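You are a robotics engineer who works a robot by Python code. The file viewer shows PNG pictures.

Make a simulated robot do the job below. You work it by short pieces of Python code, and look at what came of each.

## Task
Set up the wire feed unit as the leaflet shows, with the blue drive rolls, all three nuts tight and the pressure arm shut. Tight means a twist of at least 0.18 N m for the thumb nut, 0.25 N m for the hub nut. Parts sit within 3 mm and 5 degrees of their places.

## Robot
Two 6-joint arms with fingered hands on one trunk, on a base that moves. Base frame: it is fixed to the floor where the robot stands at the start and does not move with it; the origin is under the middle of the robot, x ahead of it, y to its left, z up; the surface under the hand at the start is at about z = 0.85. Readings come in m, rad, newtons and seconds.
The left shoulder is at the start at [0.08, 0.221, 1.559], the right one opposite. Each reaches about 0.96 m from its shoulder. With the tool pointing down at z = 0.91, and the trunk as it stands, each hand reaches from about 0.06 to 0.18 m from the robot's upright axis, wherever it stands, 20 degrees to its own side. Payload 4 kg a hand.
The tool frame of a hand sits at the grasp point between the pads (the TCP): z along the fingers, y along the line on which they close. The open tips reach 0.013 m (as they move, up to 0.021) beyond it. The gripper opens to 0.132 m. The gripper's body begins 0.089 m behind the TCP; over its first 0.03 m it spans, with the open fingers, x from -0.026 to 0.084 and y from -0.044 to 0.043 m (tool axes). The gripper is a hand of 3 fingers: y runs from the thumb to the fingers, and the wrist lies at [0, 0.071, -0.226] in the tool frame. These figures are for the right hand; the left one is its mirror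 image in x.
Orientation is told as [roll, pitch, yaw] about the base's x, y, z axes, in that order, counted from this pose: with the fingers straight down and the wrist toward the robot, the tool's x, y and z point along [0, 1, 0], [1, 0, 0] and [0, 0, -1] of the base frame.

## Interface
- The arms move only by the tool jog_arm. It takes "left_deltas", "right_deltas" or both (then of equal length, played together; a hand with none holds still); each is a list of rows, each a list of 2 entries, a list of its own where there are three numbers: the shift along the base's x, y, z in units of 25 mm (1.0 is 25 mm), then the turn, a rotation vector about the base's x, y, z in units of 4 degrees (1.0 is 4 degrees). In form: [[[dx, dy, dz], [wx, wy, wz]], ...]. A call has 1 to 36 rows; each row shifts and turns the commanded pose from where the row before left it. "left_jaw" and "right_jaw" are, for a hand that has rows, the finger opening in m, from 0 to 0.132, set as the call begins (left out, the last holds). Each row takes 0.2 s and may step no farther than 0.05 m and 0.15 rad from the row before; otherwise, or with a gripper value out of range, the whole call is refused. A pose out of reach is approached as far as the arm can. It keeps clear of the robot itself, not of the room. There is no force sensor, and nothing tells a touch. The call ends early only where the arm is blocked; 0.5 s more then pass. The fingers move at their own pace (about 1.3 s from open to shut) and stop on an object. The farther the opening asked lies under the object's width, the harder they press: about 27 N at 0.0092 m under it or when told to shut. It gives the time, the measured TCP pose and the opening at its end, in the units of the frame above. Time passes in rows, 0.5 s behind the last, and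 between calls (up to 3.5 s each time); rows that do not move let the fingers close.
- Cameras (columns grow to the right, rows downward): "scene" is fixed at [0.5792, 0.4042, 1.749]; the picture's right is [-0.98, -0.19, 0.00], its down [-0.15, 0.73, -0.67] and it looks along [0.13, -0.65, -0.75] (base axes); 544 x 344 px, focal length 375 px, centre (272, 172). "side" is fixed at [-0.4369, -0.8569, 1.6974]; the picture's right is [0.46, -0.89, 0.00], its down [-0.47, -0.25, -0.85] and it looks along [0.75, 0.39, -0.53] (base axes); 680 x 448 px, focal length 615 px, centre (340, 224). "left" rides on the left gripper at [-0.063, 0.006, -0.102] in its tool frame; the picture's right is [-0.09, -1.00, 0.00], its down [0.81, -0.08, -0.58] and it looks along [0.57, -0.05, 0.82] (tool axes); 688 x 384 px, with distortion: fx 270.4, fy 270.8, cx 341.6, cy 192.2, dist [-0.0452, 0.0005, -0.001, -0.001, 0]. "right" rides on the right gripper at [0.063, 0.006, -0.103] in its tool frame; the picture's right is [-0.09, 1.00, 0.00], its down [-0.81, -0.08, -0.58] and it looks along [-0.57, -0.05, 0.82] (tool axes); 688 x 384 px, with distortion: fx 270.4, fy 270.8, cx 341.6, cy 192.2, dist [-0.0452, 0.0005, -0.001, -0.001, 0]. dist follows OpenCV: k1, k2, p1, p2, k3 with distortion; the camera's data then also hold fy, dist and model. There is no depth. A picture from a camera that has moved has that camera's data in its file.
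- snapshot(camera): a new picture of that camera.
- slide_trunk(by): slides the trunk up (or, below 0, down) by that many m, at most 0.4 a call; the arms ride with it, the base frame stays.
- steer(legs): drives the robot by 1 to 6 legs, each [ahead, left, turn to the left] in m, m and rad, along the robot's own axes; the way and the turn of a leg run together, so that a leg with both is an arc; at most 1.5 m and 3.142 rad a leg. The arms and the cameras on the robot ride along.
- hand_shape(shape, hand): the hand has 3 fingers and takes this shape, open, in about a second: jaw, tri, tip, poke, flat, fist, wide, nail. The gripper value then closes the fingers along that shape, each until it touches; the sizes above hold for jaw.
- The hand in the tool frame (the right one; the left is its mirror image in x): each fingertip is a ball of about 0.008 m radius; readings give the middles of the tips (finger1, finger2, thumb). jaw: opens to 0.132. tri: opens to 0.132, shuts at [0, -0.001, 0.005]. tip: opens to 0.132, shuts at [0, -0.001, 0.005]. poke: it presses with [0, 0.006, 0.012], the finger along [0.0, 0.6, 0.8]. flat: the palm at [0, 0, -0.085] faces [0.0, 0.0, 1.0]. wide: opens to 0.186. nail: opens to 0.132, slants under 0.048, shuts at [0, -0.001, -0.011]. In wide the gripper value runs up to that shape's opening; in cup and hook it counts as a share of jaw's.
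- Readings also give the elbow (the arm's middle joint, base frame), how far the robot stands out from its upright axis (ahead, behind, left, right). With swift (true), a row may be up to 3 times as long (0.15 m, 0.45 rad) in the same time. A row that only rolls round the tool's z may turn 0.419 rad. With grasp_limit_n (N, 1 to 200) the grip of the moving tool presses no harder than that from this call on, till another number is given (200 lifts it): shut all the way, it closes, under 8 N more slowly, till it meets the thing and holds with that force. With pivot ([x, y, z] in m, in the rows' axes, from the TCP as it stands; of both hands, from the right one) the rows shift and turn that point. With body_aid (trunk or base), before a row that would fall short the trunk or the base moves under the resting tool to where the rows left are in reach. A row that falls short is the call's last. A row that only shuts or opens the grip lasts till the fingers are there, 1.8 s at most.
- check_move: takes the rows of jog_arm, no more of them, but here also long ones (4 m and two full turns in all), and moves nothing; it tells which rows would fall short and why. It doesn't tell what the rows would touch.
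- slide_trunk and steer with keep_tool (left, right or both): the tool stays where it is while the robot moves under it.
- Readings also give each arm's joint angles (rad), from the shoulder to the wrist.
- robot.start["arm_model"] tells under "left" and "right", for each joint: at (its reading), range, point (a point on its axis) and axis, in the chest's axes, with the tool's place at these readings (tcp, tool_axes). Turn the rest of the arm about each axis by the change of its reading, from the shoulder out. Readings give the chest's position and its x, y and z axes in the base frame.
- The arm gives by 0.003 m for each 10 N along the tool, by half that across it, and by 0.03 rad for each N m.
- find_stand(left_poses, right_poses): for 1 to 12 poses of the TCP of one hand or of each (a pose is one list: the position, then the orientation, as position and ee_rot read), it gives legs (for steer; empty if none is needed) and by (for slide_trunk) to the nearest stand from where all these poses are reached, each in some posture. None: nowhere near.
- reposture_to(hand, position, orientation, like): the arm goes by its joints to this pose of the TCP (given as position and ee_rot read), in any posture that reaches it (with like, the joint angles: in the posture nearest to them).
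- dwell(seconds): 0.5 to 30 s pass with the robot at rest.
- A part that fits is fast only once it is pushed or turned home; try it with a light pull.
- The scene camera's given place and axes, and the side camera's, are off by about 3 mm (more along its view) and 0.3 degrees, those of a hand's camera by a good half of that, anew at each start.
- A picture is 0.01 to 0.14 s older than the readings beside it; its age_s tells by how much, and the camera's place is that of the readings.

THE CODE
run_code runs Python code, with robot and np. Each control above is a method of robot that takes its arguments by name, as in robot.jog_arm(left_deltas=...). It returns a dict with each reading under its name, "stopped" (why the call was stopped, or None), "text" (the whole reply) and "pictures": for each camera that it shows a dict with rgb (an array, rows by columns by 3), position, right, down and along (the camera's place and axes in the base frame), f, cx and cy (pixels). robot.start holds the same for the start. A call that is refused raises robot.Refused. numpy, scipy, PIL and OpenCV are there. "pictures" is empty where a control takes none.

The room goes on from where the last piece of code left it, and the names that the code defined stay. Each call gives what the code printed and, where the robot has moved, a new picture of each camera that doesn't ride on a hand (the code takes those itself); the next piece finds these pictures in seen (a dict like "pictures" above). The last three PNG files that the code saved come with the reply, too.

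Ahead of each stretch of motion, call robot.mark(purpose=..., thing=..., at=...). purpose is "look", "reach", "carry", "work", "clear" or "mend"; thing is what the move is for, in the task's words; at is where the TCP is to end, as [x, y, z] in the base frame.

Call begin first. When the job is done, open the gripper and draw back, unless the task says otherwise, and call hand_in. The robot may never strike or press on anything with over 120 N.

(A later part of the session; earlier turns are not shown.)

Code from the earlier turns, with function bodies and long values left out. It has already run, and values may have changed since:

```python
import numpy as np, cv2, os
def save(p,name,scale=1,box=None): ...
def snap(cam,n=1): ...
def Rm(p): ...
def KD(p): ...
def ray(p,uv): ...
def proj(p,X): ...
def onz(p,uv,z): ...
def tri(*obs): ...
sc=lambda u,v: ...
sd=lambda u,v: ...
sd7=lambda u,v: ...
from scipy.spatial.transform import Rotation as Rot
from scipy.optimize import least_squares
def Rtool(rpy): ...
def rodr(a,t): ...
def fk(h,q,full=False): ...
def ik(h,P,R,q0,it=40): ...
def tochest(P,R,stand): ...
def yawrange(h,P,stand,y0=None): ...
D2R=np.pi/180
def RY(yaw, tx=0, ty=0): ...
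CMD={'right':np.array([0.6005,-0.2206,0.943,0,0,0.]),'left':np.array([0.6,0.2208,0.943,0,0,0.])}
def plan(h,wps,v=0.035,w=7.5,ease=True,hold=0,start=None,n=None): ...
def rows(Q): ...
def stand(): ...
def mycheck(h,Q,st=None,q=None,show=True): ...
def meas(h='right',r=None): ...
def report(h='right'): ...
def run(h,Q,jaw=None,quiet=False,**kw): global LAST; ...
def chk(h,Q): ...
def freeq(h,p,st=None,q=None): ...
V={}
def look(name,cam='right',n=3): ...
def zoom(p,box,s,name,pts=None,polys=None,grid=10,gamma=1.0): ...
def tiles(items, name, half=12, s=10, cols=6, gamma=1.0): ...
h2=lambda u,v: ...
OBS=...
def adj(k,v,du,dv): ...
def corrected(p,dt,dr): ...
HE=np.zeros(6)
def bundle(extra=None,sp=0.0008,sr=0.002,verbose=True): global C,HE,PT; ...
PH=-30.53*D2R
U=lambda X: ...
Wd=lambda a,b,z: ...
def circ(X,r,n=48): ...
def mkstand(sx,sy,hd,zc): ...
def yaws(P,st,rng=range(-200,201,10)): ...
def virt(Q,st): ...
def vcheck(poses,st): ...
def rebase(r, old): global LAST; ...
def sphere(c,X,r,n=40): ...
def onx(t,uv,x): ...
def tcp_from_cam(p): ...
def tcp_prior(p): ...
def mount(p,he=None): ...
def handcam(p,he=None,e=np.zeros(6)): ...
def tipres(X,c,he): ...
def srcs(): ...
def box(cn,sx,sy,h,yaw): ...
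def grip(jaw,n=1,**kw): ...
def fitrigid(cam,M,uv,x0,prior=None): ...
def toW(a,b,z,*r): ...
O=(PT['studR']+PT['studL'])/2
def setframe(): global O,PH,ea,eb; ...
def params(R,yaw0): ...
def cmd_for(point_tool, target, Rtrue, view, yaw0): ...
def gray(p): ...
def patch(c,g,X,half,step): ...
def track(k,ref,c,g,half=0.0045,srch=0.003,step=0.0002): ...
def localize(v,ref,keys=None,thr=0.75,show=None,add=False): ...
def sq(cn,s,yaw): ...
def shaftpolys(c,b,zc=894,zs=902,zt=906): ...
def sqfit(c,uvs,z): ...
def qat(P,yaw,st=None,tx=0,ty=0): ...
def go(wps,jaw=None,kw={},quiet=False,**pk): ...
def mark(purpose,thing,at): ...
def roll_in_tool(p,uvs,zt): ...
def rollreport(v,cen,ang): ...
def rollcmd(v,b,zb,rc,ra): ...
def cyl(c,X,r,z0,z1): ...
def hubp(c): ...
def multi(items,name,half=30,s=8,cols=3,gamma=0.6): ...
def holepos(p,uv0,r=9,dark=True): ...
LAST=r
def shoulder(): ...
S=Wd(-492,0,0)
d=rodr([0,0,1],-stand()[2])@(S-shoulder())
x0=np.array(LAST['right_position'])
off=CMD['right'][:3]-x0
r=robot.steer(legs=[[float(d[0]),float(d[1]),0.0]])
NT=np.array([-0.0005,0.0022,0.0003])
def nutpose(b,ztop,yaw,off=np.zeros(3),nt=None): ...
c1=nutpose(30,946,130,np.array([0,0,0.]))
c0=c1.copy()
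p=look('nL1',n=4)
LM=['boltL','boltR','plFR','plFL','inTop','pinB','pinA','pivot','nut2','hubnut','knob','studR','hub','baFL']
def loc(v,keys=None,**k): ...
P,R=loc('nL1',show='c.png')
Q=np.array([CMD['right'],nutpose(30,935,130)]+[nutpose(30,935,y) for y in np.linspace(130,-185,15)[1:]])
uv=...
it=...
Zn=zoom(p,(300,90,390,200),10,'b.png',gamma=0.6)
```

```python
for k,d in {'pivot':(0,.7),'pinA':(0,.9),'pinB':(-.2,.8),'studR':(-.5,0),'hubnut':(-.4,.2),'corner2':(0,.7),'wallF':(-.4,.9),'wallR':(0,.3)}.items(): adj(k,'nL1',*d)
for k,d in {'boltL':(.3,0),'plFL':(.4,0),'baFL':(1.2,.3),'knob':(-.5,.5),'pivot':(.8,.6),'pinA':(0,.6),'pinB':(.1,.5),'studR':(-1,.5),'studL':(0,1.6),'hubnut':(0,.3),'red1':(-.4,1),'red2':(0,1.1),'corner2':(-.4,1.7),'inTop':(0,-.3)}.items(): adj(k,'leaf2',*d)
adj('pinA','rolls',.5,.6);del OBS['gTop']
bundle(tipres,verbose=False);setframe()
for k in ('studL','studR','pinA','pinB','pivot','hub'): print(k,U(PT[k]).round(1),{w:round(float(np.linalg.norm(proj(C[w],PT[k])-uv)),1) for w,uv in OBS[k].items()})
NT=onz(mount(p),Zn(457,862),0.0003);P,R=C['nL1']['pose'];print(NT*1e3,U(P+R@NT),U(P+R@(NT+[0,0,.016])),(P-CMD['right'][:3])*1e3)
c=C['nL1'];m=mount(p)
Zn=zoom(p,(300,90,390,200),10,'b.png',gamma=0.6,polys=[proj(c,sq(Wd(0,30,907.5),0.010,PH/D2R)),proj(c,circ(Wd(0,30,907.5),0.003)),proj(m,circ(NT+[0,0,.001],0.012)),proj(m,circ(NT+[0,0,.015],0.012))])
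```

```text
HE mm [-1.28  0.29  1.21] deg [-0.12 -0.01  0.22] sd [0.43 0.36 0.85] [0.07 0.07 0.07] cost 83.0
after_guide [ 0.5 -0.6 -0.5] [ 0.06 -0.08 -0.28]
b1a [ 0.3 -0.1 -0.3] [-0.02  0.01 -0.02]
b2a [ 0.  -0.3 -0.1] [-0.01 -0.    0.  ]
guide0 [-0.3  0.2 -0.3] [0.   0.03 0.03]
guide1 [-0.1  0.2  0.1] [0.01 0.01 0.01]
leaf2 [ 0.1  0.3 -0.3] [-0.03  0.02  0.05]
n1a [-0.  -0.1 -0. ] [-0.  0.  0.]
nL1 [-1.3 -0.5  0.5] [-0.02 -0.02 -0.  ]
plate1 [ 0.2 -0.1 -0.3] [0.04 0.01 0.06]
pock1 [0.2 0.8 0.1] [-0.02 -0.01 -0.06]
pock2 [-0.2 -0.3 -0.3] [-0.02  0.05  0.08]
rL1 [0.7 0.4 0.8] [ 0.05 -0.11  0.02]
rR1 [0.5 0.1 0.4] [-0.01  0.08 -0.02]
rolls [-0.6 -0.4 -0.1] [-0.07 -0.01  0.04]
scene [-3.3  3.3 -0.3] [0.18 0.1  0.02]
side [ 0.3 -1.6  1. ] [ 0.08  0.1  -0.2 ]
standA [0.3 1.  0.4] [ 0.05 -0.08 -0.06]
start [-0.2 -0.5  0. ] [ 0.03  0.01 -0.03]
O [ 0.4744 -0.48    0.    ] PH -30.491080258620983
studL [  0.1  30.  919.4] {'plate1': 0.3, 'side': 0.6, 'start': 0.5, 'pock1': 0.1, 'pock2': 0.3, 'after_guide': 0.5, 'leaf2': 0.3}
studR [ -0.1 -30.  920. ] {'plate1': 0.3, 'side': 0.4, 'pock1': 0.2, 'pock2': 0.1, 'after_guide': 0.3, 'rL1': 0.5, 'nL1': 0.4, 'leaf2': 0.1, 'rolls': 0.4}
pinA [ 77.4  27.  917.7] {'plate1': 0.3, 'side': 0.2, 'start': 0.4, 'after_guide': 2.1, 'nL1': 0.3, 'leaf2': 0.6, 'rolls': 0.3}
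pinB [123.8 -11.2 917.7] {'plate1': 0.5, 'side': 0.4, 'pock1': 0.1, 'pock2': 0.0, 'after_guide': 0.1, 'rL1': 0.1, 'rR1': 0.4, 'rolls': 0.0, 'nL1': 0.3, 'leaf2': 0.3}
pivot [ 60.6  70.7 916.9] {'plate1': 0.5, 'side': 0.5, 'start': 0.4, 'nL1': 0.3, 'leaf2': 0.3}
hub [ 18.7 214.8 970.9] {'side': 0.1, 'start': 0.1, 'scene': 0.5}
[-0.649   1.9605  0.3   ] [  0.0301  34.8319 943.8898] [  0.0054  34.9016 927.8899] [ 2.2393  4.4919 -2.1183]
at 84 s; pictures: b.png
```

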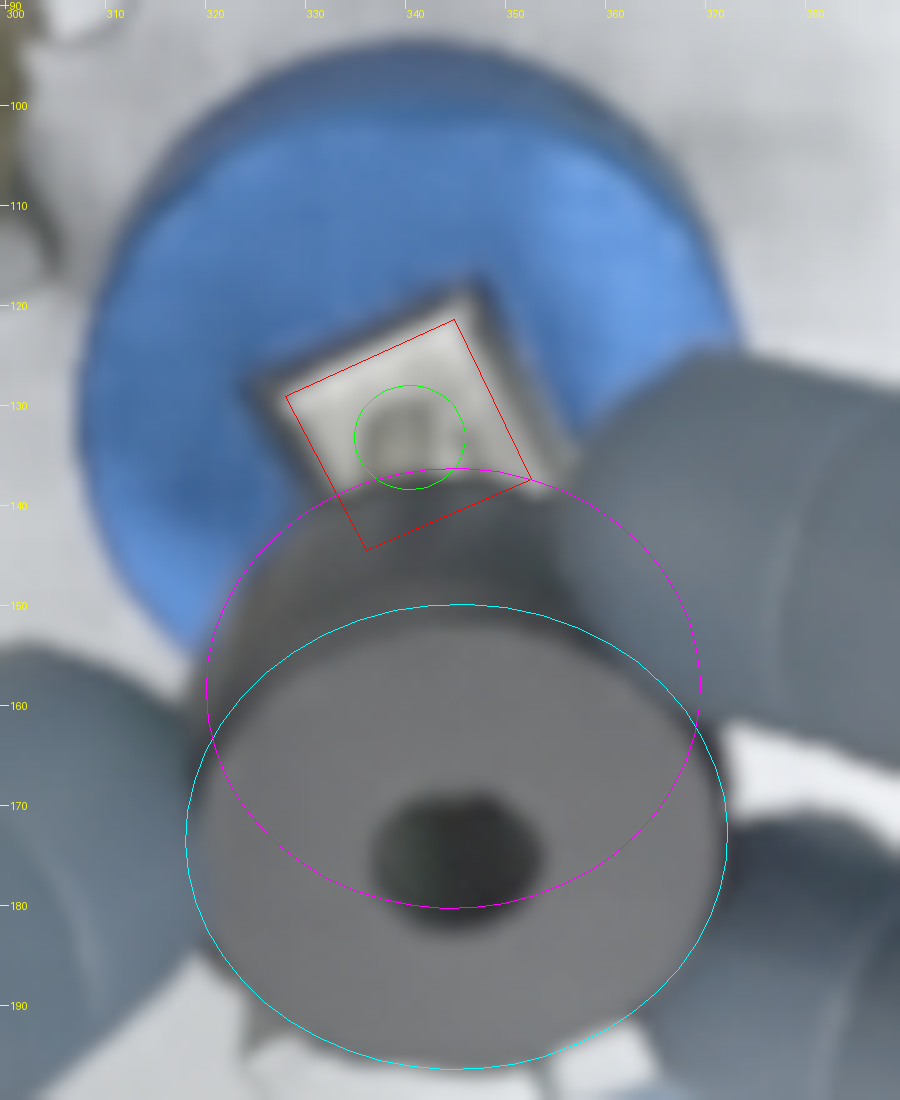

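```python
del OBS['pinA']['after_guide']
c0=CMD['right'].copy();c0[:3]+=Wd(0,-4.85,-3)-O;c1=c0.copy();c1[2]-=0.0037
go([c0,c1],v=0.004,hold=1)
p=look('nL2',n=4)
LN=['studR','pinA','pinB','pivot','hubnut','wallF','wallR','corner2']
P,R=localize('nL2','nL1',LN);print(U(P+R@NT),U(P+R@(NT+[0,0,.016])))
c=C['nL2'];m=mount(p)
Zn=zoom(p,(300,90,390,200),10,'b.png',gamma=0.6,polys=[proj(c,circ(Wd(0,30,909),0.0185)),proj(c,sq(Wd(0,30,909),0.0146,PH/D2R)),proj(m,circ(NT+[0,0,.001],0.012)),proj(m,circ(NT+[0,0,.015],0.012))])
```

```text
t 85.3 stopped None | cmd [  0.4882  -0.4605   0.9396 130.       0.       0.    ] 
  err mm [ 5.1  5.6 -1. ] deg [ 0.19 -0.14 -0.23] open 0.0173 chest [-0.1173, -0.0729, 1.5841] 
  q [0.904, 0.131, 0.0, 1.401, -0.361, -0.92, -2.548] tips [[0.0119, 0.0161, 0.0051], [-0.0115, 0.0166, 0.0045], [0.0002, -0.0172, 0.0035]]
nL2 {'studR': (0.99, 0.4), 'pinB': (0.99, 0.3), 'pivot': (0.89, 0.3), 'hubnut': (0.98, 0.2), 'wallF': (0.98, 0.6), 'wallR': (0.98, 0.2), 'corner2': (0.99, 0.4)}
  true-cmd mm [ 3.5  4.7 -1.1] deg [ 0.2  -0.12 -0.17] corr [-0.6 -0.3  0.2]
[  1.0107  30.7572 938.2319] [  1.0111  30.8236 922.2321]
at 85 s; pictures: scene, side, b.png
```

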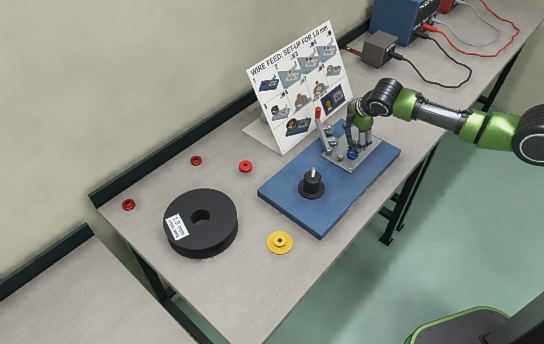

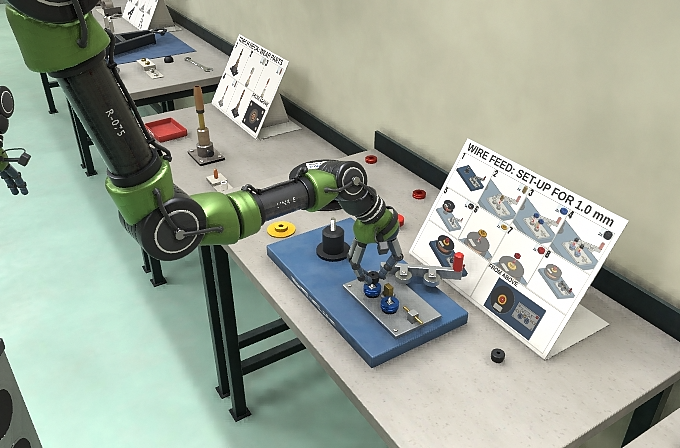

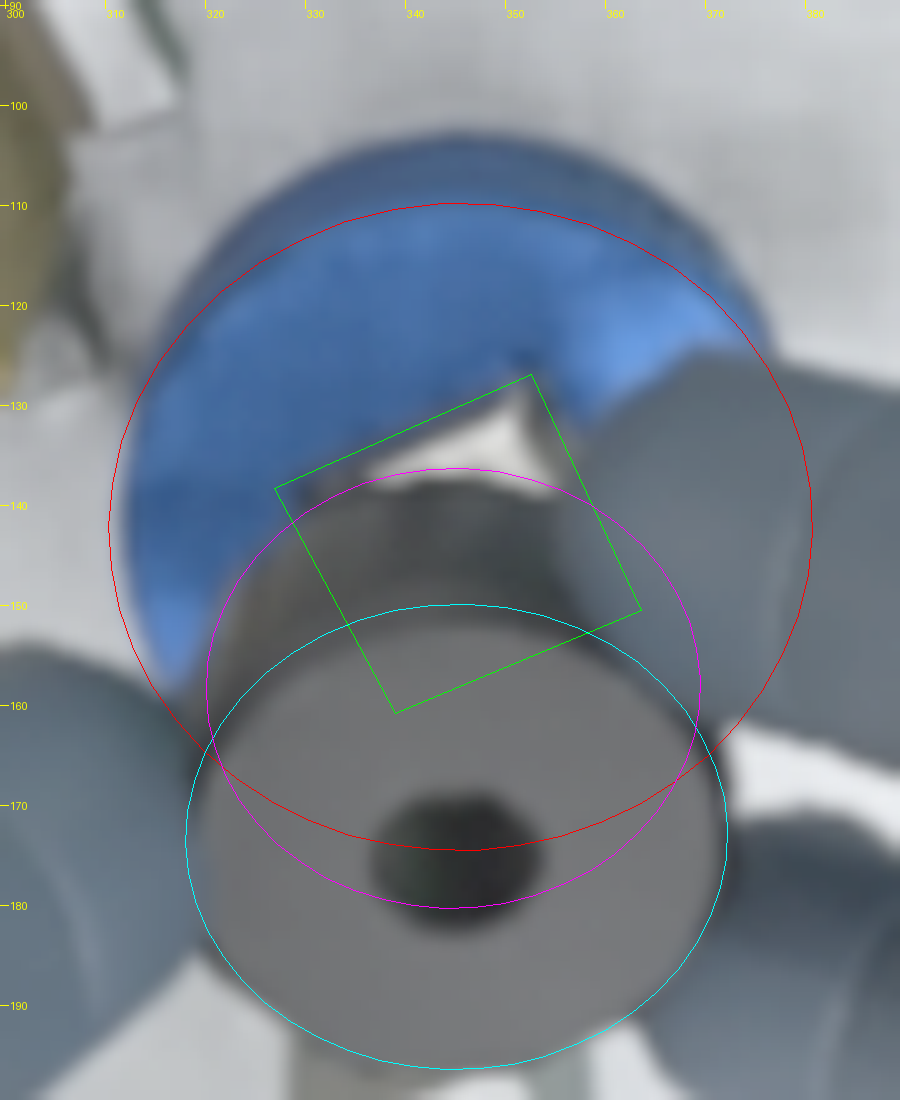

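```python
c0=CMD['right'].copy();c0[:3]+=Wd(-1.0,-0.8,-1)-O;c1=c0.copy();c1[2]-=0.004
go([c0,c1],v=0.0015,hold=1)
p=look('nL3',n=4)
P,R=localize('nL3','nL1',LN);print(U(P+R@NT),U(P+R@(NT+[0,0,.016])))
c=C['nL3'];m=mount(p)
uv=holepos(p,proj(m,NT),r=12);print(uv,proj(m,NT))
Zn=zoom(p,(300,90,390,200),10,'b.png',gamma=0.6,polys=[proj(c,circ(Wd(0,30,909),0.0185)),proj(c,sq(Wd(0,30,909),0.0146,PH/D2R)),proj(m,circ(NT+[0,0,.001],0.012)),proj(m,circ(NT+[0,0,.015],0.012))])
```

```text
t 87.2 stopped None | cmd [  0.4869  -0.4607   0.9346 130.       0.       0.    ] 
  err mm [ 2.8  3.5 -1.6] deg [ 0.28 -0.07 -0.23] open 0.0178 chest [-0.1178, -0.0729, 1.5836] 
  q [0.908, 0.133, 0.0, 1.381, -0.363, -0.901, -2.545] tips [[0.0119, 0.0161, 0.0051], [-0.0115, 0.0166, 0.0045], [0.0002, -0.0172, 0.0035]]
nL3 {'studR': (0.97, 1.0), 'pinB': (0.99, 0.4), 'pivot': (0.85, 0.5), 'hubnut': (0.98, 0.2), 'wallF': (0.98, 0.7), 'wallR': (0.95, 0.6), 'corner2': (0.99, 0.5)}
  true-cmd mm [ 3.1  4.1 -2.7] deg [ 0.25 -0.07 -0.16] corr [ 0.3  0.4 -0.1]
[ -0.0079  29.3056 931.6545] [ -0.027   29.3746 915.6547]
[345.7496 176.0117] [345.2 175.7]
at 87 s; pictures: scene, side, b.png
```

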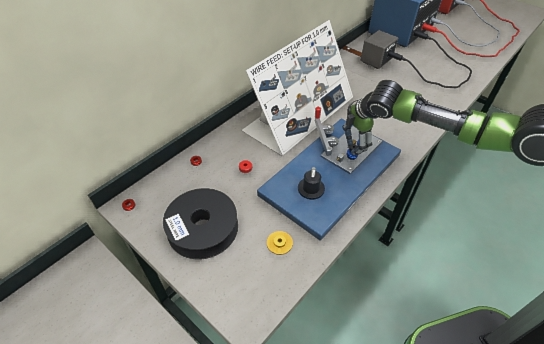

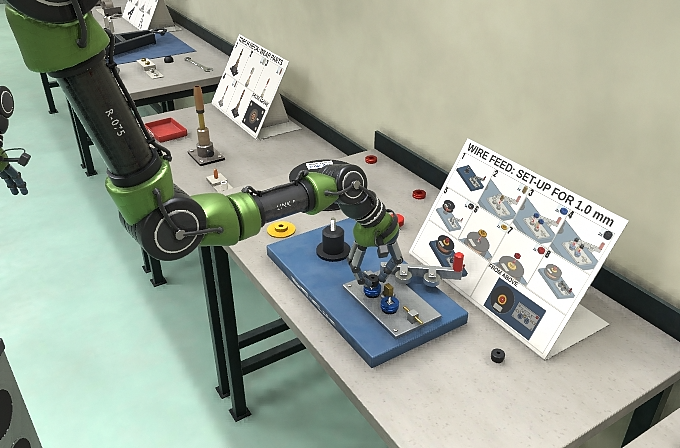

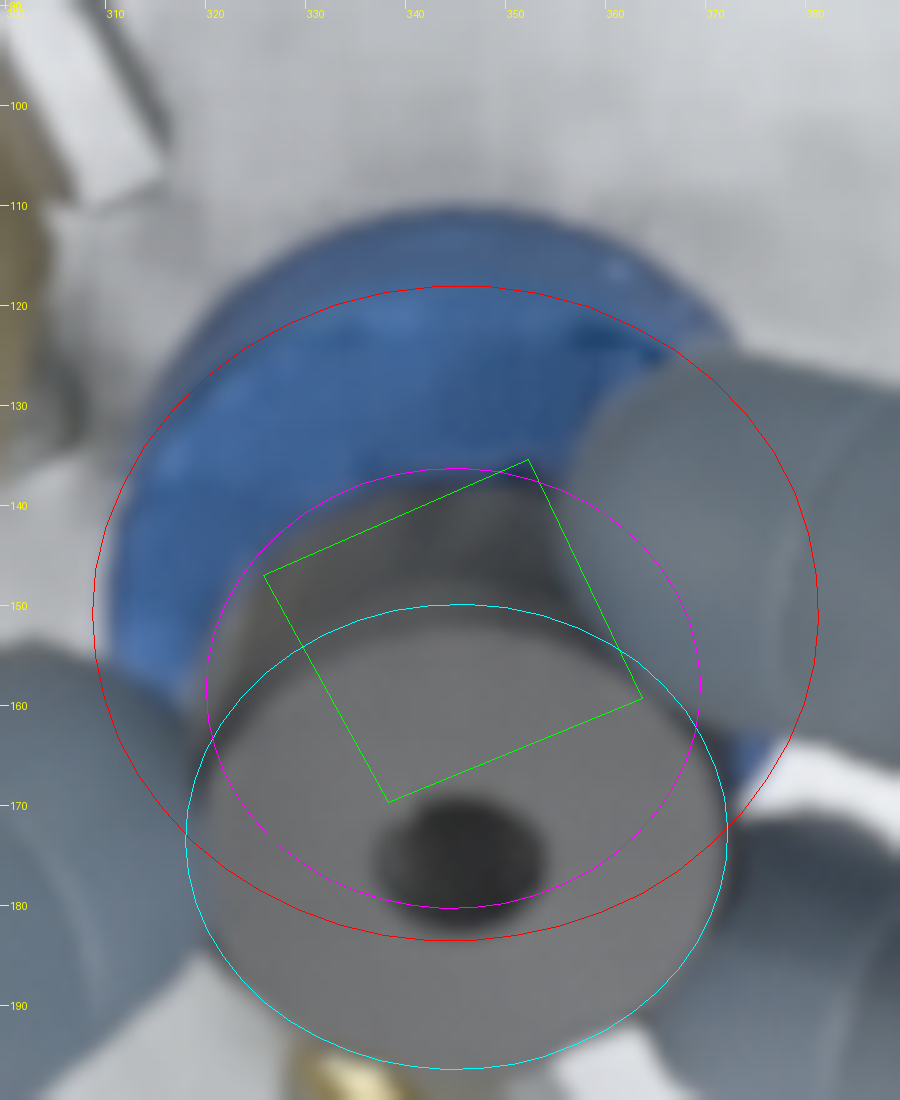

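```python
c1=CMD['right'].copy();c1[:3]+=Wd(0,0.4,-2.5)-O
go([c1],v=0.0015,hold=1)
def nutlook(v_,ref='nL1',keys=None,n=3,z=True):
    p=look(v_,n=n);P,R=localize(v_,ref,keys or LN);m=mount(p);uv=holepos(p,proj(m,NT),r=12)
    print('  nut top if unslipped',U(P+R@NT).round(2),'hole px shift',(uv-proj(m,NT)).round(2));return p
p=nutlook('nL4')
Zn=zoom(p,(280,90,410,210),8,'b.png',gamma=0.6)
```

```text
t 87.8 stopped None | cmd [  0.4871  -0.4604   0.9321 130.       0.       0.    ] 
  err mm [ 4.   4.  -1.8] deg [ 0.28 -0.07 -0.23] open 0.0173 chest [-0.118, -0.0728, 1.5836] 
  q [0.908, 0.131, 0.0, 1.377, -0.365, -0.895, -2.543] tips [[0.0119, 0.0161, 0.0051], [-0.0115, 0.0166, 0.0045], [0.0002, -0.0172, 0.0035]]
nL4 {'studR': (0.97, 0.8), 'pinB': (0.99, 0.3), 'pivot': (0.84, 0.6), 'hubnut': (0.98, 0.2), 'wallF': (0.98, 0.6), 'wallR': (0.94, 0.8), 'corner2': (0.98, 0.4)}
  true-cmd mm [ 2.8  4.3 -1.3] deg [ 0.23 -0.08 -0.2 ] corr [-0.7  0.1  0.3]
  nut top if unslipped [ -0.33  29.68 930.46] hole px shift [0.59 0.49]
at 88 s; pictures: scene, side, b.png
```

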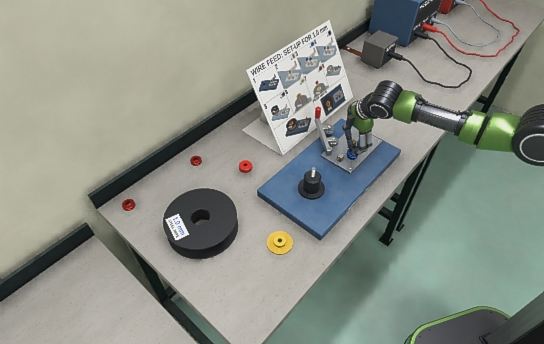

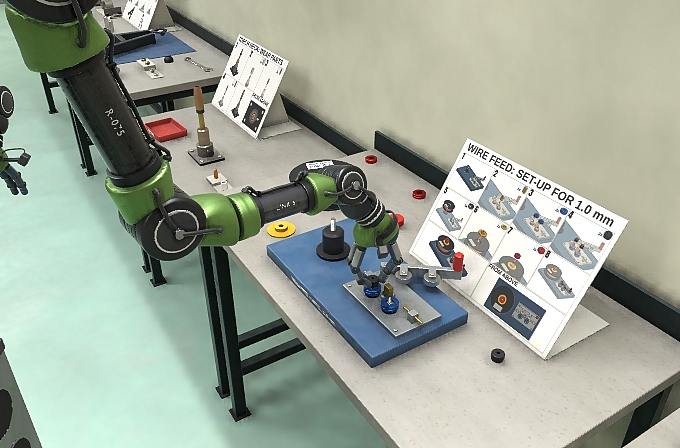

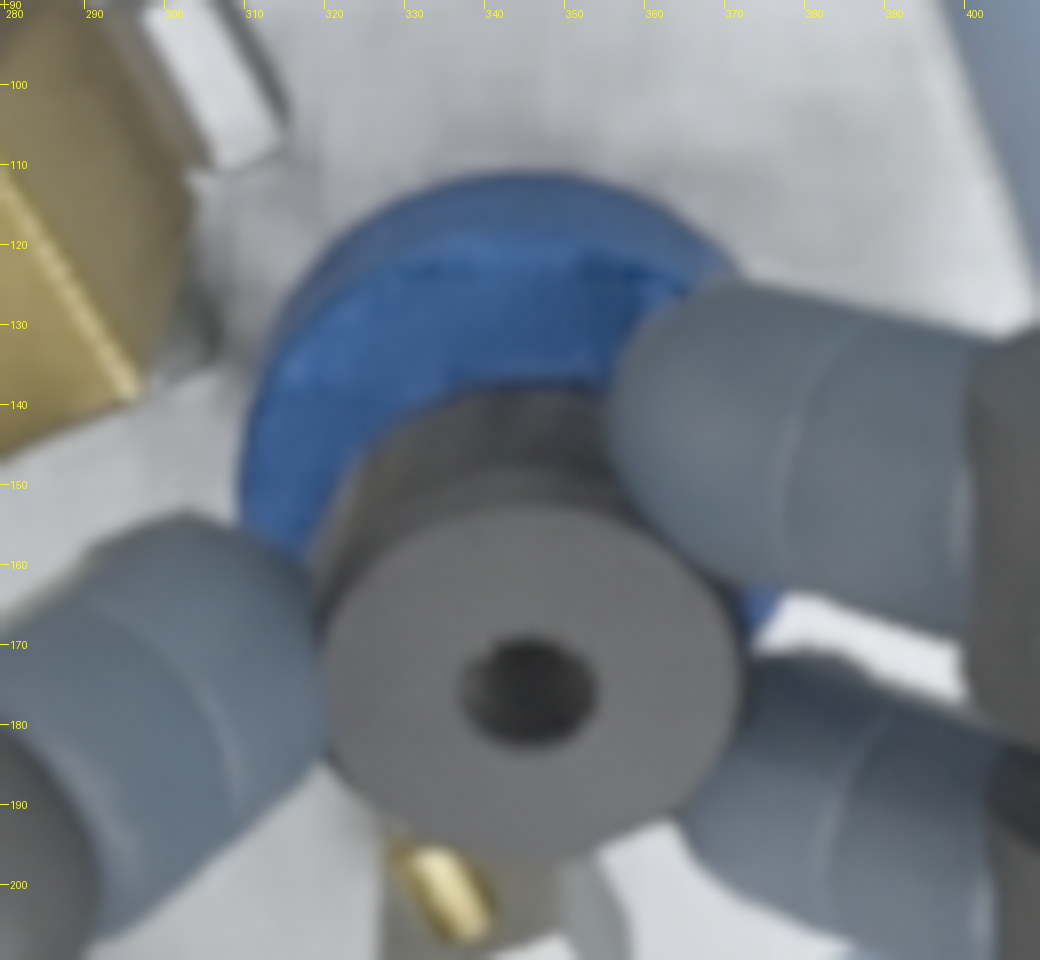

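```python
def spin(dyaw,dz=0,step=15,piv=None,shift=np.zeros(3),hold=0,ease=True):
    piv=NT if piv is None else piv
    c=CMD['right'].copy();A=c[:3]+RY(*c[3:])@piv
    n=int(np.ceil(abs(dyaw)/step+(1 if ease else 0)));st=np.ones(n)
    if ease and n>=3: st[0]=st[-1]=0.5
    t=np.r_[0,np.cumsum(st)]/st.sum();Q=[]
    for s in t:
        y=c[3]+dyaw*s;Q.append(np.r_[A+(np.array([0,0,dz])+shift)*s-RY(y,*c[4:])@piv,y,c[4:]])
    return np.array(Q+[Q[-1]]*hold)
mark('work','thumb nut',Wd(0,30,926))
Q=spin(-160,-0.0007)
print(robot.check_move(right_deltas=rows(Q))['text'])
try: run('right',Q)
except robot.Refused as e: print('refused',e)
```

```text
every row is in reach
right fingertips at the last pose, as now bent (base frame): [[0.509, -0.451, 0.924], [0.498, -0.473, 0.924], [0.474, -0.445, 0.925]]
t 90.8 stopped None | cmd [  0.485   -0.4569   0.9314 -30.       0.       0.    ] 
  err mm [ 3.3  2.9 -2.3] deg [-0.35  0.2   0.09] open 0.0185 chest [-0.1174, -0.0728, 1.5836] 
  q [0.967, 0.599, 0.0, 0.668, 0.028, -1.963, 0.045] tips [[0.0119, 0.0143, 0.005], [-0.0117, 0.0162, 0.0037], [0.0006, -0.0182, 0.0046]]
at 91 s; pictures: scene, side
```

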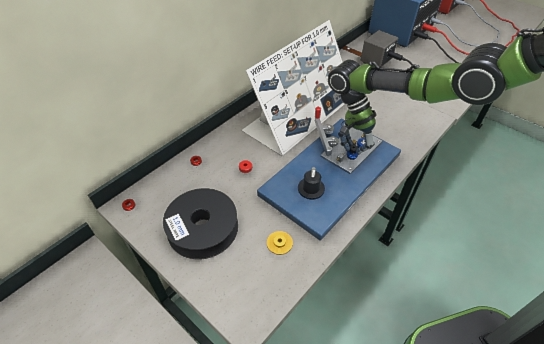

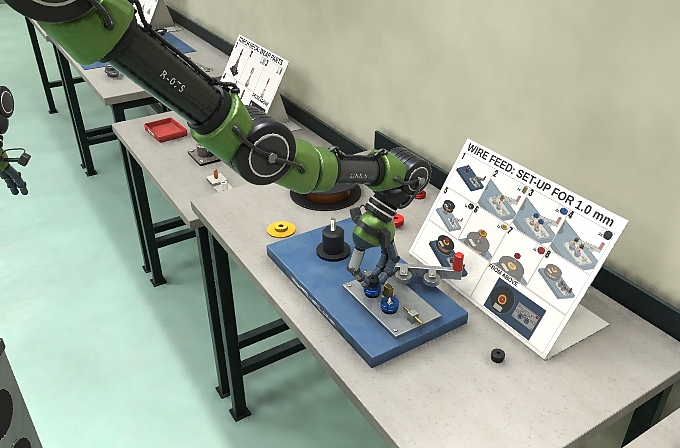

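```python
p=look('nL5',n=4);save(p,'a.png',2);c=handcam(p);P,R=c['pose'];print(U(P+R@NT))
Zn=zoom(p,(280,90,410,210),8,'b.png',gamma=0.6,polys=[proj(c,circ(Wd(0,30,909),0.0185))])
m=mount(p);print(holepos(p,proj(m,NT),r=12)-proj(m,NT))
```

```text
[  0.7445  28.9716 929.0204]
[-2.952   0.3687]
at 91 s; pictures: a.png, b.png
```

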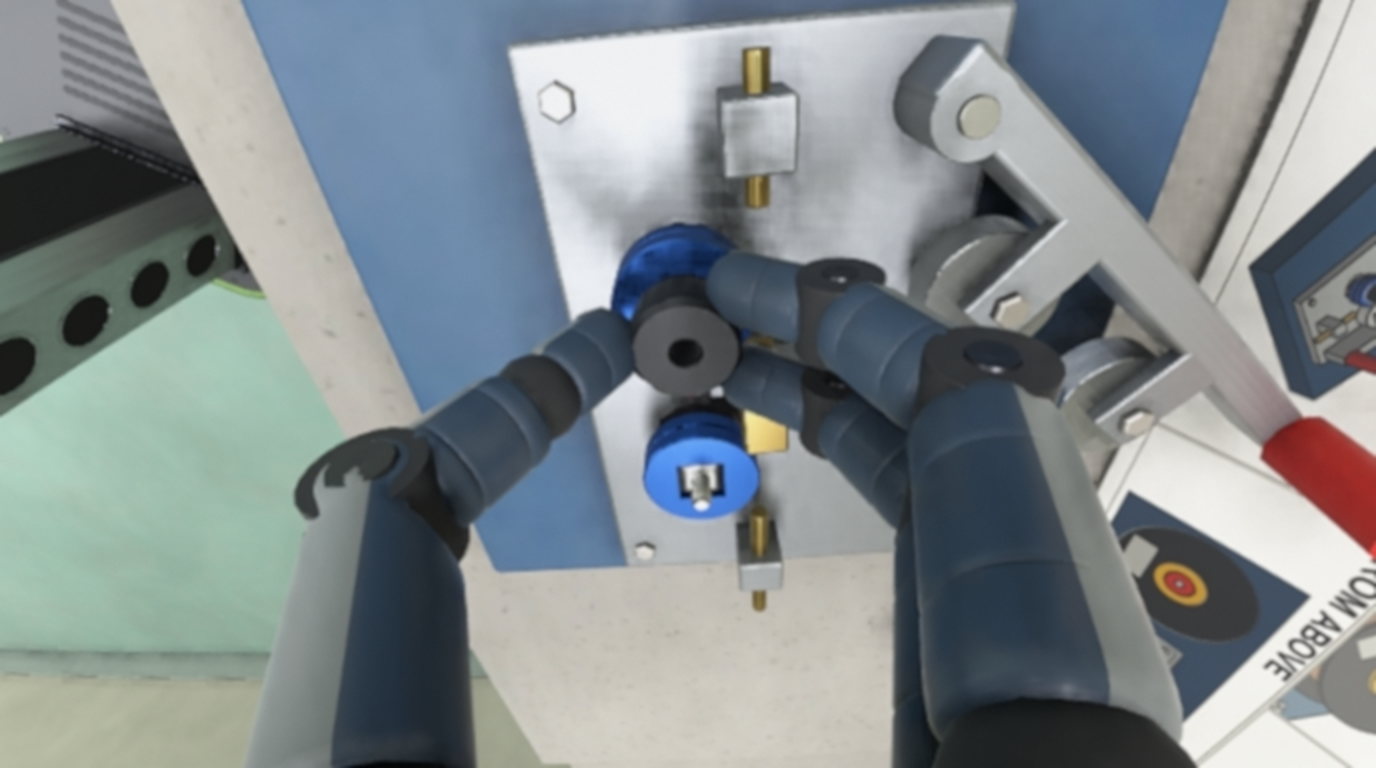

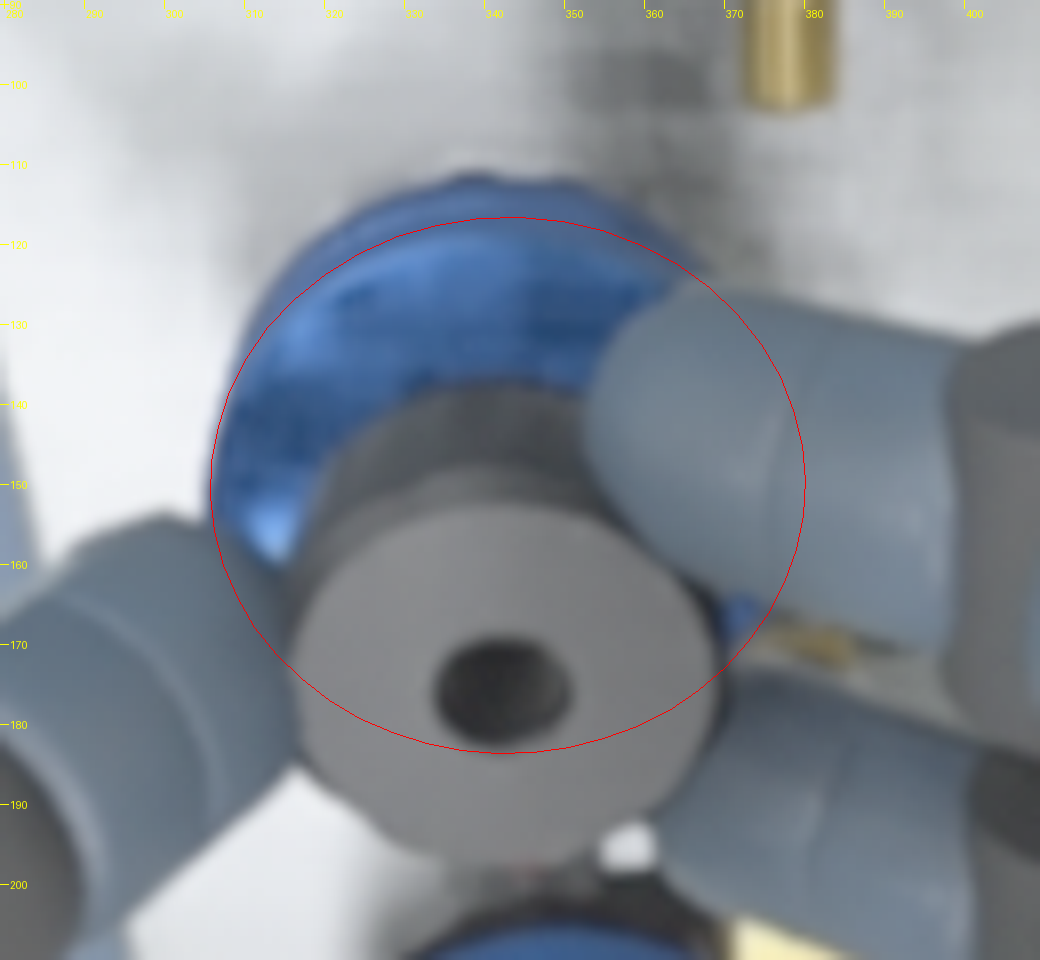

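```python
for k,uv in {'boltL':h2(556,102),'plFL':h2(509,47),'inTop':h2(760,137),'pivot':h2(980,116),'pinA':h2(1007,312),'pinB':h2(1135,424),'studR':h2(701,504),'boltR':h2(646,552),'plFR':h2(628,566),'corner3':h2(497,572)}.items(): OBS[k]['nL5']=uv
tiles([(k,p,OBS[k]['nL5']) for k in OBS if 'nL5' in OBS[k]],'a.png',half=22,s=6,cols=5)
```

```text
at 91 s; pictures: a.png
```

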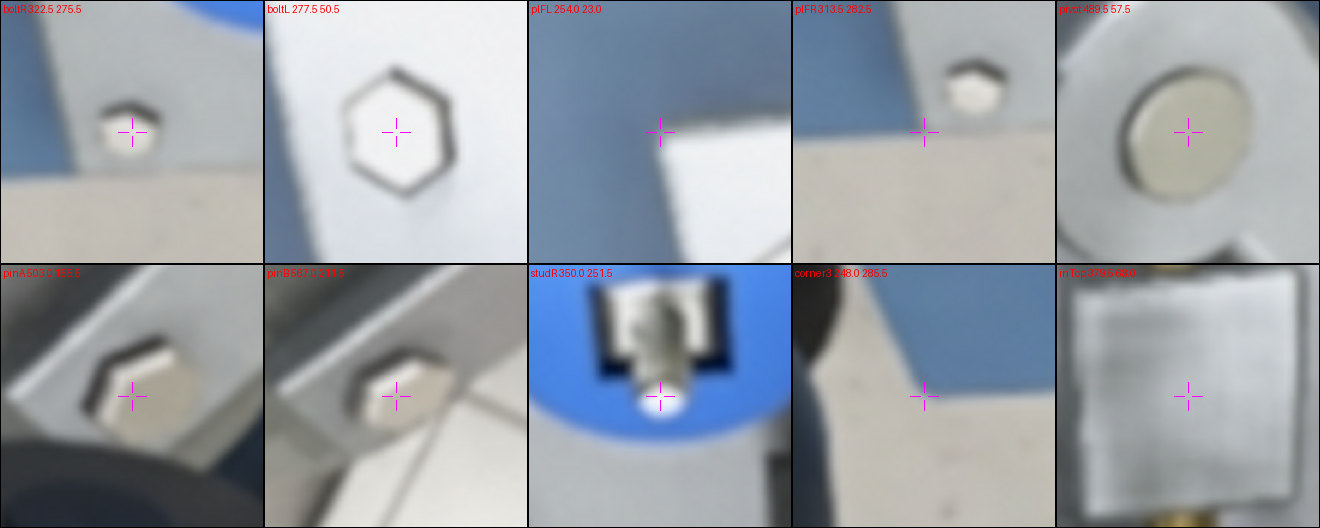

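```python
for k,d in {'boltR':(-.4,.6),'boltL':(0,.5),'plFL':(0,.7),'plFR':(0,0),'pivot':(.4,.9),'pinA':(2.7,.5),'pinB':(1.5,.3),'studR':(.5,.7),'corner3':(0,.4),'inTop':(0,.4)}.items(): adj(k,'nL5',*d)
import io,contextlib
def qb():
    with contextlib.redirect_stdout(io.StringIO()): bundle(tipres,verbose=False);setframe()
qb();print(HE[:3]*1e3,HE[3:]/D2R)
print({k:round(float(np.linalg.norm(proj(C['nL5'],PT[k])-OBS[k]['nL5'])),1) for k in OBS if 'nL5' in OBS[k]})
def nut_on_axis(v_,X,r=12,guess=None):
    c=C[v_];P,R=c['pose'];uv=holepos(V[v_],proj(mount(V[v_]),NT) if guess is None else proj(c,guess),r=r)
    o,d=ray(c,uv);t=((X-o)[:2]@d[:2])/(d[:2]@d[:2]);Y=o+t*d
    print(v_,'hand',U(P+R@NT).round(2),'hole on axis',U(Y).round(2),'true-cmd',((P-V[v_]['cmd'][:3])*1e3).round(1));return Y[2]
for v_ in ('nL3','nL4'): localize(v_,'nL1',LN)
for v_ in ('nL3','nL4','nL5'): nut_on_axis(v_,Wd(0,30,0))
```

```text
[-1.1494  0.3293  1.062 ] [-0.0906  0.0005  0.2135]
{'boltR': 0.3, 'boltL': 0.5, 'plFL': 0.6, 'plFR': 0.1, 'pivot': 0.2, 'pinA': 0.1, 'pinB': 0.1, 'studR': 0.5, 'corner3': 0.1, 'inTop': 0.1}
nL3 {'studR': (0.98, 0.6), 'pinB': (0.99, 0.2), 'pivot': (0.85, 0.3), 'hubnut': (0.98, 0.3), 'wallF': (0.98, 0.7), 'wallR': (0.95, 0.5), 'corner2': (0.99, 0.4)}
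  true-cmd mm [ 3.1  4.2 -2.5] deg [ 0.27 -0.03 -0.19] corr [0.2 0.5 0.1]
nL4 {'studR': (0.98, 0.8), 'pinB': (0.99, 0.3), 'pivot': (0.84, 0.2), 'hubnut': (0.98, 0.0), 'wallF': (0.98, 0.5), 'wallR': (0.94, 0.5), 'corner2': (0.98, 0.5)}
  true-cmd mm [ 2.7  4.3 -1.3] deg [ 0.24 -0.07 -0.2 ] corr [-0.9  0.2  0.4]
nL3 hand [ -0.    29.52 931.81] hole on axis [ -0.03  30.01 931.3 ] true-cmd [ 3.1  4.2 -2.5]
nL4 hand [ -0.39  29.82 930.55] hole on axis [ -0.48  30.21 930.38] true-cmd [ 2.7  4.3 -1.3]
nL5 hand [  1.1   29.52 928.96] hole on axis [ -0.19  30.01 929.78] true-cmd [ 3.8  3.3 -2.1]
at 91 s; pictures: none, as the robot has not moved
```

```python
Q=spin(-160,-0.0004,step=18)
print(robot.check_move(right_deltas=rows(Q))['text'].split('\n')[0])
run('right',Q)
p=look('nL6',n=4);save(p,'a.png',2)
REF=['nL5','nL1','after_guide','pock2','pock1','plate1','start']
LA=['boltL','boltR','plFR','plFL','inTop','pinB','pinA','pivot','hubnut','studR','wallF','wallR','baFL','corner2','nut2','yellow','hub']
def loc(v,keys=None,**k): return localize(v,REF,keys or LA,**k)
loc('nL6',show='b.png');nut_on_axis('nL6',Wd(0,30,0))
```

```text
every row is in reach
t 93.4 stopped None | cmd [   0.4882   -0.4594    0.931  -190.        0.        0.    ] 
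  err mm [ 3.   3.7 -1.3] deg [0.26 0.13 0.05] open 0.0181 chest [-0.1184, -0.0724, 1.5838] 
  q [1.016, 0.131, 0.0, 1.372, 0.302, -0.864, 2.669] tips [[0.0122, 0.0157, 0.0047], [-0.0124, 0.0176, 0.0044], [-0.0007, -0.0167, 0.004]]
nL6 {'plFL': (0.99, 0.5), 'hubnut': (0.96, 0.3), 'wallR': (0.78, 0.2), 'baFL': (0.94, 0.7)}
  true-cmd mm [ 2.4  4.3 -2.4] deg [0.25 0.01 0.07] corr [-0.7  0.  -1. ]
nL6 hand [ -0.62  29.65 928.32] hole on axis [ -0.92  29.72 929.22] true-cmd [ 2.4  4.3 -2.4]
at 93 s; pictures: scene, side, a.png, b.png
```

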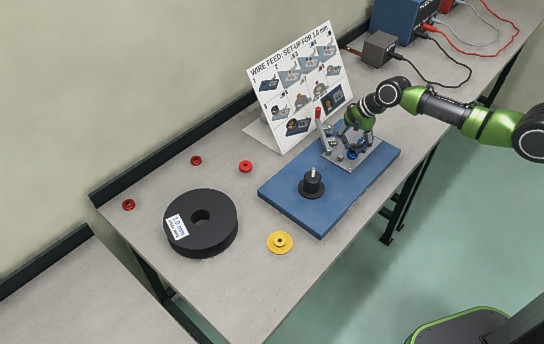

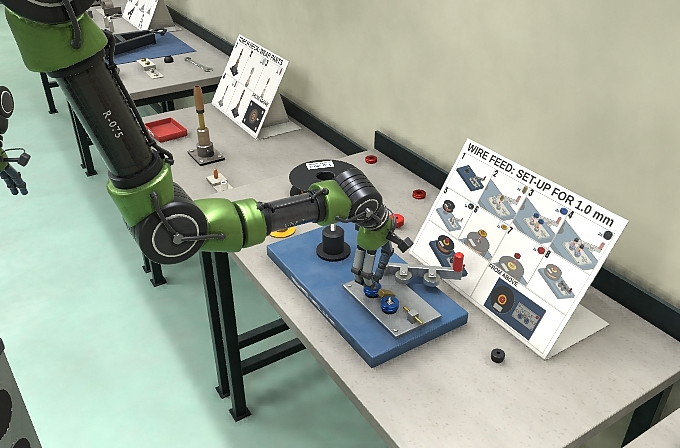

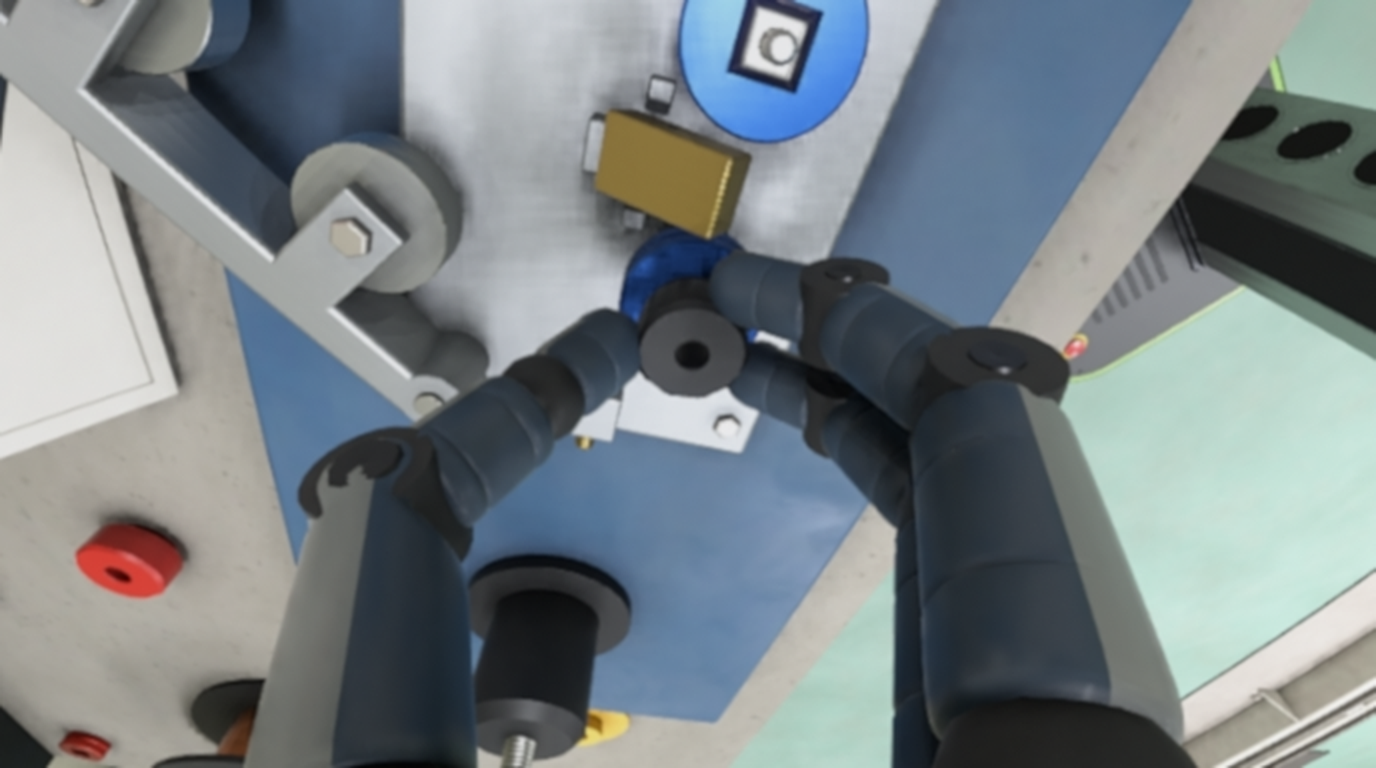

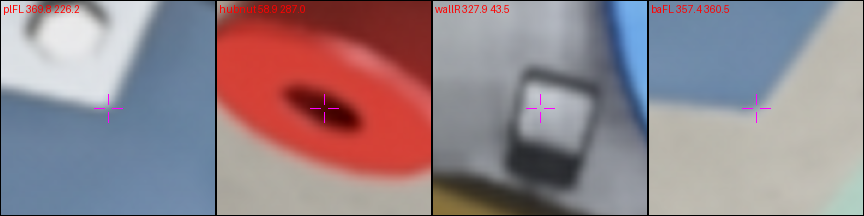

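```python
Zg=zoom(p,(280,25,400,135),10,'a.png',gamma=0.7)
D=snap('side',5);Zs=zoom(D,(355,270,410,320),18,'b.png',gamma=0.7)
for k,uv in {'studR':h2(782,47),'pinA':h2(349,236),'boltL':h2(727,426),'wallR':h2(660,89),'hubnut':h2(118,575),'plFL':h2(740,453),'baFL':h2(716,722),'lfBL':h2(177,392)}.items(): OBS[k]['nL6']=uv
tiles([(k,p,OBS[k]['nL6']) for k in OBS if 'nL6' in OBS[k]],'c.png',half=18,s=7,cols=4)
```

```text
at 93 s; pictures: a.png, b.png, c.png
```

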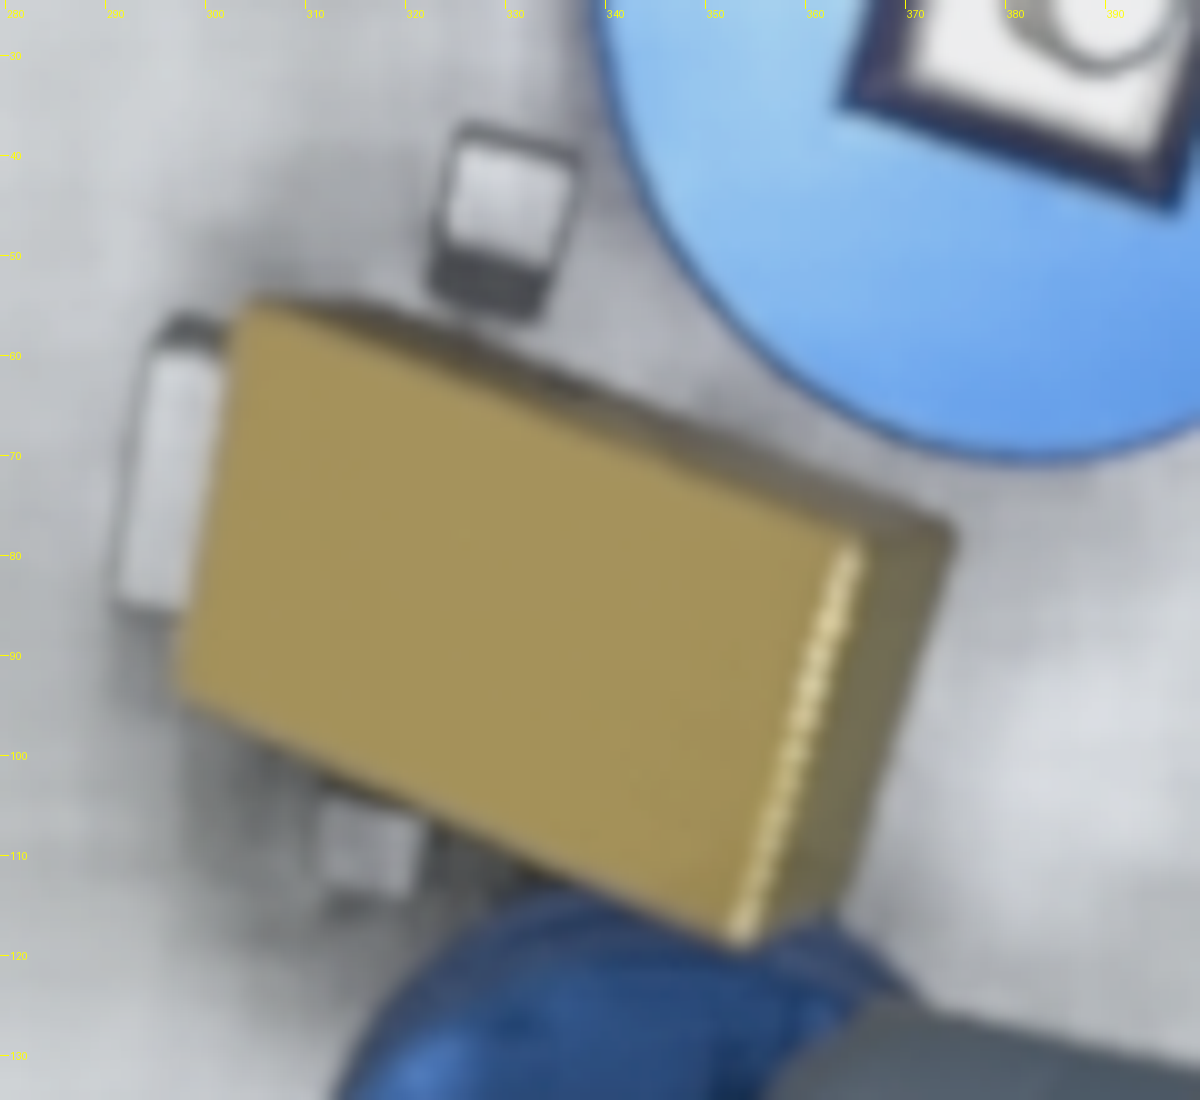

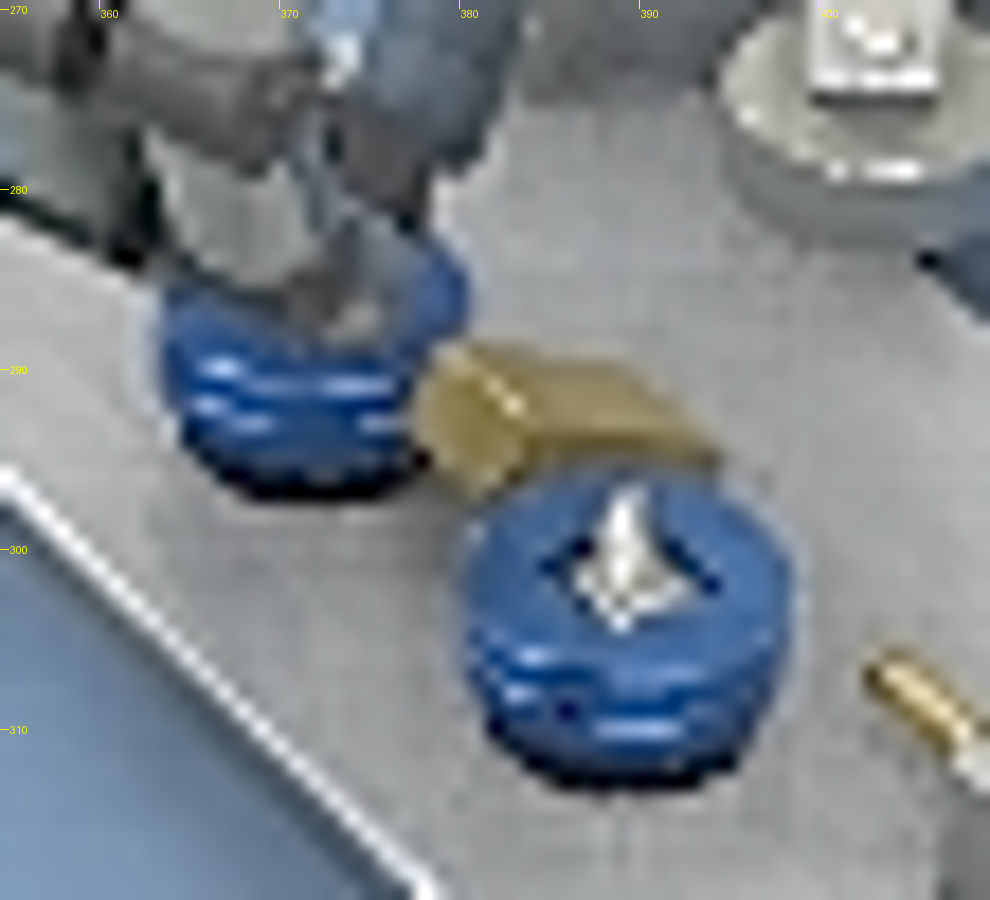

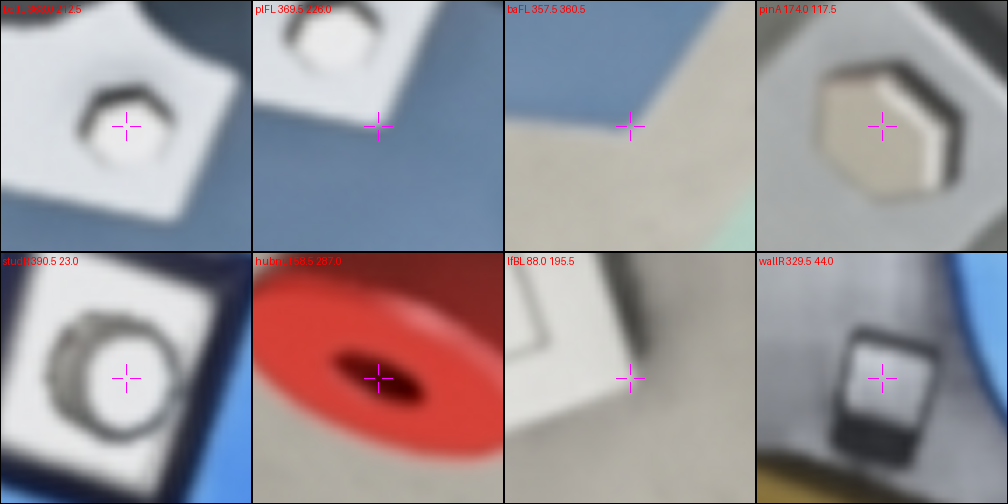

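```python
for k,d in {'boltL':(.2,1.3),'plFL':(.3,.3),'baFL':(.3,1.2),'pinA':(-.3,1),'studR':(.4,.3),'wallR':(.7,1.1),'hubnut':(0,.1)}.items(): adj(k,'nL6',*d)
del OBS['lfBL']['nL6']
qb();print({k:round(float(np.linalg.norm(proj(C['nL6'],PT[k])-OBS[k]['nL6'])),1) for k in OBS if 'nL6' in OBS[k]});nut_on_axis('nL6',Wd(0,30,0))
# guide corners in its own frame (a,b,z from the foot centre), upright = no rotation
def gworld(x,M): return np.array([Wd(*q) for q in M@Rot.from_rotvec(x[3:]).as_matrix().T+x[:3]])
M=np.array([[6,-9,0],[6,9,0],[6,-9,30],[6,9,30],[-6,-9,30],[-6,-9,0]],float)
uv=np.array([Zg(*q) for q in ((245,298),(170,697),(865,535),(748,957),(965,525),(370,295))])
s=least_squares(lambda x:(proj(C['nL6'],gworld(x,M))-uv).ravel(),[24,0,895,0,-1.1,0]);xG=s.x;print(xG[:3],xG[3:]/D2R,np.abs(s.fun).max())
Mall=np.array([[a,b,z] for z in (0,30) for a in (-6,6) for b in (-9,9)],float)
for q,w in zip(Mall,gworld(xG,Mall)): print(q,U(w).round(1))
Zs=zoom(D,(355,270,410,320),18,'b.png',gamma=0.7,pts=proj(C['side'],gworld(xG,Mall)))
```

```text
{'boltL': 0.1, 'plFL': 0.6, 'baFL': 0.4, 'pinA': 0.1, 'studR': 0.2, 'hubnut': 0.2, 'wallR': 0.1}
nL6 hand [  0.09  29.6  928.59] hole on axis [ -0.31  29.9  929.07] true-cmd [ 3.   4.  -2.1]
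[ 26.4575  -0.2482 897.0614] [  0.2413 -65.2276  -0.981 ] 0.9171556059974506
[-6. -9.  0.] [ 23.8  -9.2 891.5]
[-6.  9.  0.] [ 24.    8.8 891.7]
[ 6. -9.  0.] [ 28.9  -9.3 902.4]
[6. 9. 0.] [ 29.1   8.7 902.6]
[-6. -9. 30.] [ -3.4  -9.  904.1]
[-6.  9. 30.] [ -3.2   9.  904.3]
[ 6. -9. 30.] [  1.6  -9.2 915. ]
[ 6.  9. 30.] [  1.8   8.8 915.2]
at 93 s; pictures: b.png
```

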